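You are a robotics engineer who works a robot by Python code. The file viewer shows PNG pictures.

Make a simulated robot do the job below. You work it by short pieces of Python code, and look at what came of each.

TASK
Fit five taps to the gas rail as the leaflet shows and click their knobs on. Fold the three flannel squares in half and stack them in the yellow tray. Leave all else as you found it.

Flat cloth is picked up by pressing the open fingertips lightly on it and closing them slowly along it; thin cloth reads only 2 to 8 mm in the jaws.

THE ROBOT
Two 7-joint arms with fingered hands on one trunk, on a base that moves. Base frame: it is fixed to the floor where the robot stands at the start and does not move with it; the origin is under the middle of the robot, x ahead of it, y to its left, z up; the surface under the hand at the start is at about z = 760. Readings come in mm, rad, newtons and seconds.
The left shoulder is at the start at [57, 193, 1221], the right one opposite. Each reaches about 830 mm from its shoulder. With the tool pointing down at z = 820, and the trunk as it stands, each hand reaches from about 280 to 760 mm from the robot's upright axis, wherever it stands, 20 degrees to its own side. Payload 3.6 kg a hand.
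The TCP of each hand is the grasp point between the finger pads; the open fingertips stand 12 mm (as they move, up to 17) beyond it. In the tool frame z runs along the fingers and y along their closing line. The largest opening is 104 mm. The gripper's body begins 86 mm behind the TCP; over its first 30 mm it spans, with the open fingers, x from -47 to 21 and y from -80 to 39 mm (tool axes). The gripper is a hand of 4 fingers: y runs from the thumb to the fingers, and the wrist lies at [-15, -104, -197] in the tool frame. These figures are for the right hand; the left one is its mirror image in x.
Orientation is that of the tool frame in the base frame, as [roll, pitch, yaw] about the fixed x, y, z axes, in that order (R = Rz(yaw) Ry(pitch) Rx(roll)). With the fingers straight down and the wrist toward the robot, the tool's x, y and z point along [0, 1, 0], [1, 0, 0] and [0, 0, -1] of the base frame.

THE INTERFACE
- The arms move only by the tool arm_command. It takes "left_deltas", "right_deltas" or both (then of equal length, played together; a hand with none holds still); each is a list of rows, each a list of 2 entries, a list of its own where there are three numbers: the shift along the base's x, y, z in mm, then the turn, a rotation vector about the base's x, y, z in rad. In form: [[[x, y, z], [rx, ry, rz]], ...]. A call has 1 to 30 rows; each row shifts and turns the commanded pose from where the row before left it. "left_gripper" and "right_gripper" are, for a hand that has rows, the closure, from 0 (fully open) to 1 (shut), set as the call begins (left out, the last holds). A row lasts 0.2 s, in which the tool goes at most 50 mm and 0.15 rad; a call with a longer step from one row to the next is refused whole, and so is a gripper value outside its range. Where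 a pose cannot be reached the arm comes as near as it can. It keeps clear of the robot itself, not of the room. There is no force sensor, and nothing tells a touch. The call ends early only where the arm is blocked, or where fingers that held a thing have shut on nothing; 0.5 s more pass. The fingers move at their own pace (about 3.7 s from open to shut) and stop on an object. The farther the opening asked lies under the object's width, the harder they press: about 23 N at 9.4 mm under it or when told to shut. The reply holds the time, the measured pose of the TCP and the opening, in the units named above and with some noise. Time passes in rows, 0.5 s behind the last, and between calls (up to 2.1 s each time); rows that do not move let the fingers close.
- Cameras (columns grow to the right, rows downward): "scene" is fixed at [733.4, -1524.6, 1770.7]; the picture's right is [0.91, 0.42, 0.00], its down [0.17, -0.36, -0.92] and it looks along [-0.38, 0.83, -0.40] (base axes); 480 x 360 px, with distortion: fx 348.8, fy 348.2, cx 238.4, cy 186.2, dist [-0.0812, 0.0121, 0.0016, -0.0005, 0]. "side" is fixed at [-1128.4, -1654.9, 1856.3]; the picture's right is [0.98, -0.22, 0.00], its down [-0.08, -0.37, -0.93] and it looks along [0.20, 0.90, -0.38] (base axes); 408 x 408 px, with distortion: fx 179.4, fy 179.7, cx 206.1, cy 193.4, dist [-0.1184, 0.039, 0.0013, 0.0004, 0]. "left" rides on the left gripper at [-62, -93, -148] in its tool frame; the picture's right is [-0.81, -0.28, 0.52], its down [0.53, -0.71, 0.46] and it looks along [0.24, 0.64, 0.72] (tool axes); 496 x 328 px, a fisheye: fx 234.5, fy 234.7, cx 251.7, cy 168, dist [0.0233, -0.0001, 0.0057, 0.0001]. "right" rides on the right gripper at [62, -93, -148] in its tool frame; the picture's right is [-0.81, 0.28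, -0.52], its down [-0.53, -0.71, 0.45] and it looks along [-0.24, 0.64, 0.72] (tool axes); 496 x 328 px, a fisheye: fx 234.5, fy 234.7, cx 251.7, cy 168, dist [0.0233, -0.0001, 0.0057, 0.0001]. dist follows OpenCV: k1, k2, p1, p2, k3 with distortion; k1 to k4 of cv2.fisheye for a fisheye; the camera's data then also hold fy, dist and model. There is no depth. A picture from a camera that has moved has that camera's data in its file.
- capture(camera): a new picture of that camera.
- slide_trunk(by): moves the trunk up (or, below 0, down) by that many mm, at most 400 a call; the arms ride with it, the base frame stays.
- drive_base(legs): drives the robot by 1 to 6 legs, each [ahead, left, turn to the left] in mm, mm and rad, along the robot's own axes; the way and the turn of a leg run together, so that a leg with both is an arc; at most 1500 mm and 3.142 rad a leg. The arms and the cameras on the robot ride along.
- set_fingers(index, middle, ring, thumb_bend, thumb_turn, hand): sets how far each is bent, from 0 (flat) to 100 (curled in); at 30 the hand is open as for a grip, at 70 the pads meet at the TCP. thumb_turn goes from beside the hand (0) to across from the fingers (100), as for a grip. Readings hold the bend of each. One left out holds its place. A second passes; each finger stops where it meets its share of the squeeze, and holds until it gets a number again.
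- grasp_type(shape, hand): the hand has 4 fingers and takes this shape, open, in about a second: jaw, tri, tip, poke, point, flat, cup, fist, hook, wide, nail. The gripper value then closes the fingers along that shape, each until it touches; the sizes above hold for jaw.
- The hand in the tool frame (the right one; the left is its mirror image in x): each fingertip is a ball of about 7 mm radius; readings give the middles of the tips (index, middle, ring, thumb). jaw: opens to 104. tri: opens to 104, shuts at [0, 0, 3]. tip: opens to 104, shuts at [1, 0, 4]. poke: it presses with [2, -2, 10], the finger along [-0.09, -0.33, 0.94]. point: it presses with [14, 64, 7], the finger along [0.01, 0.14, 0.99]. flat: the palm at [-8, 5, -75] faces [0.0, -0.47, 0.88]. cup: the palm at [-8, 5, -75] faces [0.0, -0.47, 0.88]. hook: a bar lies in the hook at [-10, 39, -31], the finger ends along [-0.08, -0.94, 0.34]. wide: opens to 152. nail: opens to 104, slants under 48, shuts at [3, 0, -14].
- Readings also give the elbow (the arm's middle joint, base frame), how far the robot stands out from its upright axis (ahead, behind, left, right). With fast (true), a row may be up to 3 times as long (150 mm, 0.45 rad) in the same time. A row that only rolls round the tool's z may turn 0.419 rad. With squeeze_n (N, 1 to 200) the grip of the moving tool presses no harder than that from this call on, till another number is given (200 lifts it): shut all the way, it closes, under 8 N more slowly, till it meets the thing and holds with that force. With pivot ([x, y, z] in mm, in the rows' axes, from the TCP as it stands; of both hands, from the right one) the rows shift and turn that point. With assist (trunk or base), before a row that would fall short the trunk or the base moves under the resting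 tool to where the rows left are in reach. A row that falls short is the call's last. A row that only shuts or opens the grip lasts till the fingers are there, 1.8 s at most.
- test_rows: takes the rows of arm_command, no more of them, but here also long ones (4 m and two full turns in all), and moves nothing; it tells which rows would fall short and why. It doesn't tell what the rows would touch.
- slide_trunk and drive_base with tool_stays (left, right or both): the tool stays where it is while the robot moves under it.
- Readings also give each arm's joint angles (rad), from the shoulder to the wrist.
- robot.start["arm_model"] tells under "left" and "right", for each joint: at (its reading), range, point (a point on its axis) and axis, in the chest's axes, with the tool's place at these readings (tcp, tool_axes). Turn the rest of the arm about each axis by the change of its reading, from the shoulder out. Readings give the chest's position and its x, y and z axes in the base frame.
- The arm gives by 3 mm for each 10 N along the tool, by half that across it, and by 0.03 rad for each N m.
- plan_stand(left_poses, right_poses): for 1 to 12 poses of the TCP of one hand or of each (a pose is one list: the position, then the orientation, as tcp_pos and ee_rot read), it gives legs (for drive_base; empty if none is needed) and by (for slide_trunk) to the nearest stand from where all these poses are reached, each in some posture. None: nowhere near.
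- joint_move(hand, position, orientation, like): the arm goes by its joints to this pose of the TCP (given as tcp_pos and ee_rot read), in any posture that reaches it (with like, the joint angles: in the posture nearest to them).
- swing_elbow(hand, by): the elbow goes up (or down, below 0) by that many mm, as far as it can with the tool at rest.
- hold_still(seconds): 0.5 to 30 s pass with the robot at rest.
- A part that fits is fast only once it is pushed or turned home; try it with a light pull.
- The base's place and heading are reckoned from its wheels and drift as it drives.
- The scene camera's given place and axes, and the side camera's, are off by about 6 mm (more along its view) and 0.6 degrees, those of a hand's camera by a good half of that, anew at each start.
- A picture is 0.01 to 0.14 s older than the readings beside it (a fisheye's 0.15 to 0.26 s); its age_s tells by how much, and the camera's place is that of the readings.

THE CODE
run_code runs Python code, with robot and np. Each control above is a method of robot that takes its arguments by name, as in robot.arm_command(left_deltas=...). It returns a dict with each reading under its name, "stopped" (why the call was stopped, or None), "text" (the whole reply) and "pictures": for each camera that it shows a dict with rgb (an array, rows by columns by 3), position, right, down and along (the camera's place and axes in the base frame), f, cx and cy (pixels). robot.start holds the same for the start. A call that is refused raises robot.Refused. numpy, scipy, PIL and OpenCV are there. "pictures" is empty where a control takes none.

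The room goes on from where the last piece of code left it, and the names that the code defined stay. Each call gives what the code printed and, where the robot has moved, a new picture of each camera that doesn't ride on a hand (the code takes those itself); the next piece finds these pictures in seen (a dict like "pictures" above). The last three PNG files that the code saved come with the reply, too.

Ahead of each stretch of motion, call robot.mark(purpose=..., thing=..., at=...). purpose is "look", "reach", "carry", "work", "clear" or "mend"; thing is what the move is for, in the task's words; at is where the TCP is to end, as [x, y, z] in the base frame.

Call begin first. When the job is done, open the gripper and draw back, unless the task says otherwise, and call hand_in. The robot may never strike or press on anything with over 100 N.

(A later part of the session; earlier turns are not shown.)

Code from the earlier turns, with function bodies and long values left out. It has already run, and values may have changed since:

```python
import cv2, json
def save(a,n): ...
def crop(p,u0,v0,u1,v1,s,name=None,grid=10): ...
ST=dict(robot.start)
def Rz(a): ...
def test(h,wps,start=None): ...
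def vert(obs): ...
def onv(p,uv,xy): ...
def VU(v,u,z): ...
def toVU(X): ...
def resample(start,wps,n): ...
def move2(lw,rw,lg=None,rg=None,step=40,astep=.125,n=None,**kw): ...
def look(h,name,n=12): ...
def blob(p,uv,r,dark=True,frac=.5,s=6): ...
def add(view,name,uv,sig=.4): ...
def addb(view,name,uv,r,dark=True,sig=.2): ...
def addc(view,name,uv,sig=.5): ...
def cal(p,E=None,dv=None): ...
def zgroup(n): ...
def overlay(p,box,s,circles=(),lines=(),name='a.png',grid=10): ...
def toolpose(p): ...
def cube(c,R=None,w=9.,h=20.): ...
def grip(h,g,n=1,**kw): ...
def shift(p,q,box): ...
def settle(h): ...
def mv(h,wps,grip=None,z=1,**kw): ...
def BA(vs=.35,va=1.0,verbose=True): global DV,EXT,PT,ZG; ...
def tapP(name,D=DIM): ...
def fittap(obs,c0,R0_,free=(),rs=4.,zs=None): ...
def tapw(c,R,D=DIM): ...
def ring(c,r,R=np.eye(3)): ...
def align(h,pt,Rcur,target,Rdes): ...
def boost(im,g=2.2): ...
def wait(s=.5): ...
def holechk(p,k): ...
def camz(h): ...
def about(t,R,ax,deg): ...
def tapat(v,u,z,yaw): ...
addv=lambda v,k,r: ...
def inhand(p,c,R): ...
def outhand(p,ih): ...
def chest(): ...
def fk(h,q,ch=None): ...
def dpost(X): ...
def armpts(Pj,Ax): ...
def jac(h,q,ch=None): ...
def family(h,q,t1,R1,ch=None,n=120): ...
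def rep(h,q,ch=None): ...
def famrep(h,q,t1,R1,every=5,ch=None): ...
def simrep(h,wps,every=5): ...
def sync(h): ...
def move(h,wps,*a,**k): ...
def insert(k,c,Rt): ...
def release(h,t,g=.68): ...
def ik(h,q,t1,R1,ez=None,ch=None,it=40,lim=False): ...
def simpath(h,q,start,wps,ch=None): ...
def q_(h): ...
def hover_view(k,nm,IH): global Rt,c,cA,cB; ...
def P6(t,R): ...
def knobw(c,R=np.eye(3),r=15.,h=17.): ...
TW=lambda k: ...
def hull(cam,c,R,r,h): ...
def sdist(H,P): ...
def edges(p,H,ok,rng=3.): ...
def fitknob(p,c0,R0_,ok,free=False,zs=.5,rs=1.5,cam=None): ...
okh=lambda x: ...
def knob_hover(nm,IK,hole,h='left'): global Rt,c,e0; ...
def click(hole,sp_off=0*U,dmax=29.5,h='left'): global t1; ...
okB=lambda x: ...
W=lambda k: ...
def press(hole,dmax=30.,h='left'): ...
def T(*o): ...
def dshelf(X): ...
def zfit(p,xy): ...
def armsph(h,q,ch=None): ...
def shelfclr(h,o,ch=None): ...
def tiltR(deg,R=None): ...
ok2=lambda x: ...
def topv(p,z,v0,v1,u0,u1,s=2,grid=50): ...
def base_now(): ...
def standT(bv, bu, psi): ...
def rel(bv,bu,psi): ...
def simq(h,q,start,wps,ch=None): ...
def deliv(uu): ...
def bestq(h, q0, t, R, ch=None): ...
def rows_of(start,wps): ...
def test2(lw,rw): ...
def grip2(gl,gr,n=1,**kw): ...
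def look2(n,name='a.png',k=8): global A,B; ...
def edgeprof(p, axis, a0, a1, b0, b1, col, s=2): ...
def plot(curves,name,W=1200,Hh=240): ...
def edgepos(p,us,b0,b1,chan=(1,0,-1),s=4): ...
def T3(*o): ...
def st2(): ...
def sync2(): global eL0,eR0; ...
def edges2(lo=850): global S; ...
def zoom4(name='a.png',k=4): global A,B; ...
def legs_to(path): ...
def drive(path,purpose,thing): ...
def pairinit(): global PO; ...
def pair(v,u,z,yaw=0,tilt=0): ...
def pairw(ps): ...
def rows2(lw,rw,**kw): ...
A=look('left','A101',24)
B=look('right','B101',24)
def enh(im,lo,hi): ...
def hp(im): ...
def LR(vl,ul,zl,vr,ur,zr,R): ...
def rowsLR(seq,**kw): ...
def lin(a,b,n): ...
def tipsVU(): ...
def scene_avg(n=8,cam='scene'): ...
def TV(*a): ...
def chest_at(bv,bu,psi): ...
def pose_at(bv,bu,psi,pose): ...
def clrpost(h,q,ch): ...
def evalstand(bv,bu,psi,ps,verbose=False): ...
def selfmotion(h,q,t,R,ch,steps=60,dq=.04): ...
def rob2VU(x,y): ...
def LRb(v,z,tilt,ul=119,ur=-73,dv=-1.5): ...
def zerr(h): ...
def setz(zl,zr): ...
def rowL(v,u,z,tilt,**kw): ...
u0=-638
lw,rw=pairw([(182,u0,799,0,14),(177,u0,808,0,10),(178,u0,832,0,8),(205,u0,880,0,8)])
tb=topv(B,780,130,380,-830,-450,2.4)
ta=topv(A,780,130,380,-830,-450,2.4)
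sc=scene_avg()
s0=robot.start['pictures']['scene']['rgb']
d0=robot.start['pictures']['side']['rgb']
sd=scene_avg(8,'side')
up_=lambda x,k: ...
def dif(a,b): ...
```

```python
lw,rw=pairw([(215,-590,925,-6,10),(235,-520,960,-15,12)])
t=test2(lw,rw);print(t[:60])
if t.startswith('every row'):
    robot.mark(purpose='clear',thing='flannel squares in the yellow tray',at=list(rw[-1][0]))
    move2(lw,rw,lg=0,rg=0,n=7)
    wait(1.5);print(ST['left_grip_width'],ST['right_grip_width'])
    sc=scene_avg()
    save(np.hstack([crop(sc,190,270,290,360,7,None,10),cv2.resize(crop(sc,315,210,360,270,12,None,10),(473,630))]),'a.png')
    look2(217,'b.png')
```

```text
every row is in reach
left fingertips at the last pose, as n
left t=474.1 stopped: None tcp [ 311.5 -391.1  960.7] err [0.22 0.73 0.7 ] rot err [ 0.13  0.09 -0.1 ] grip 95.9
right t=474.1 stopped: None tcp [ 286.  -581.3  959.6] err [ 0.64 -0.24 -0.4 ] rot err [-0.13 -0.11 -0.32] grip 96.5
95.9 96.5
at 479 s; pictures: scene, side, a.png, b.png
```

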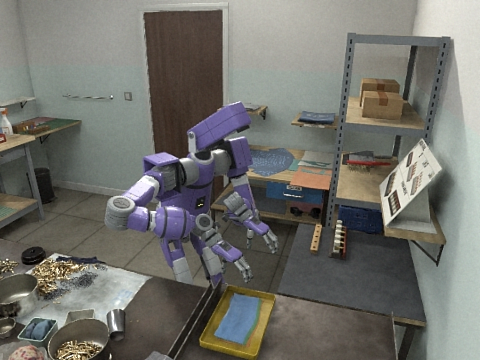

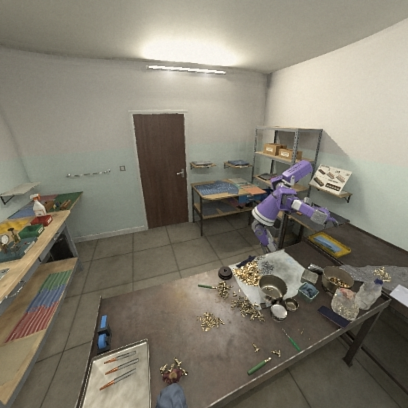

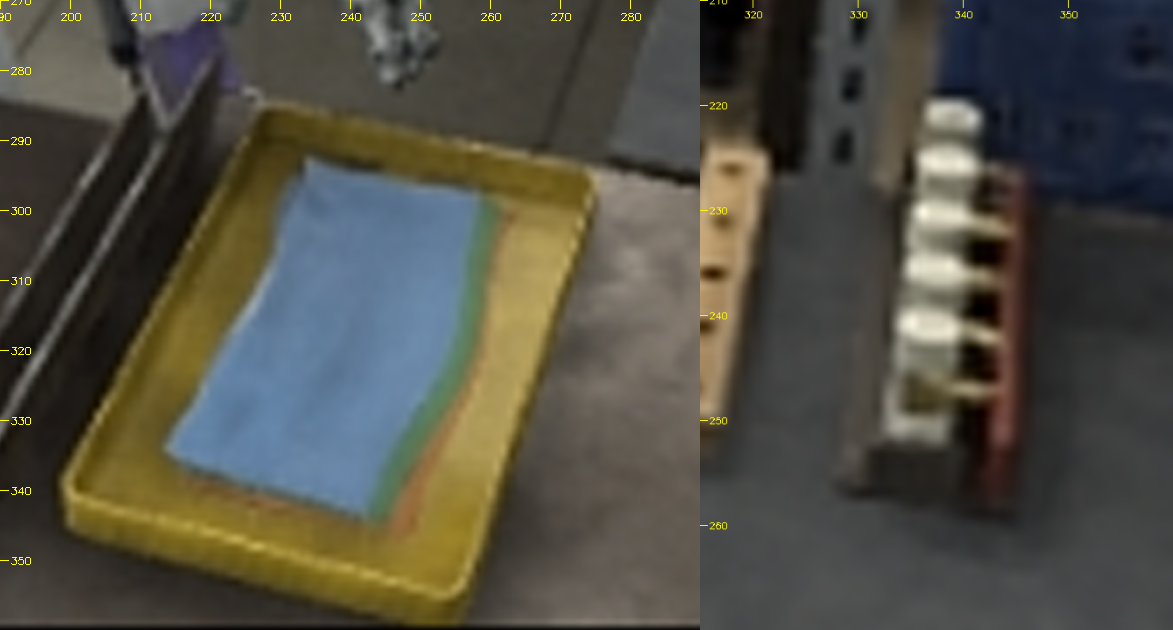

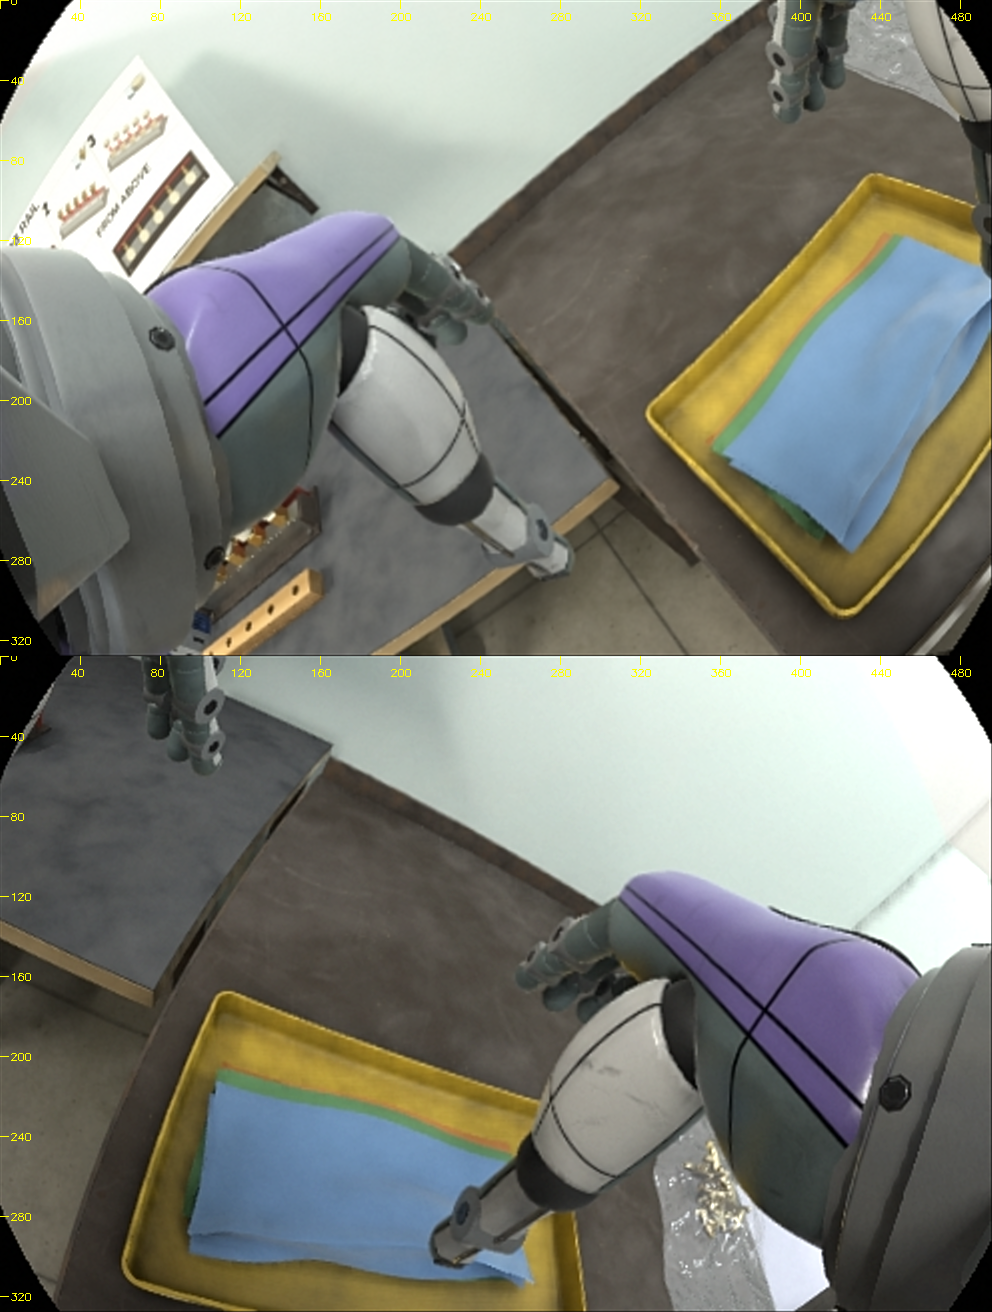

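Request:
hand_in()

```text
Handed in.
```

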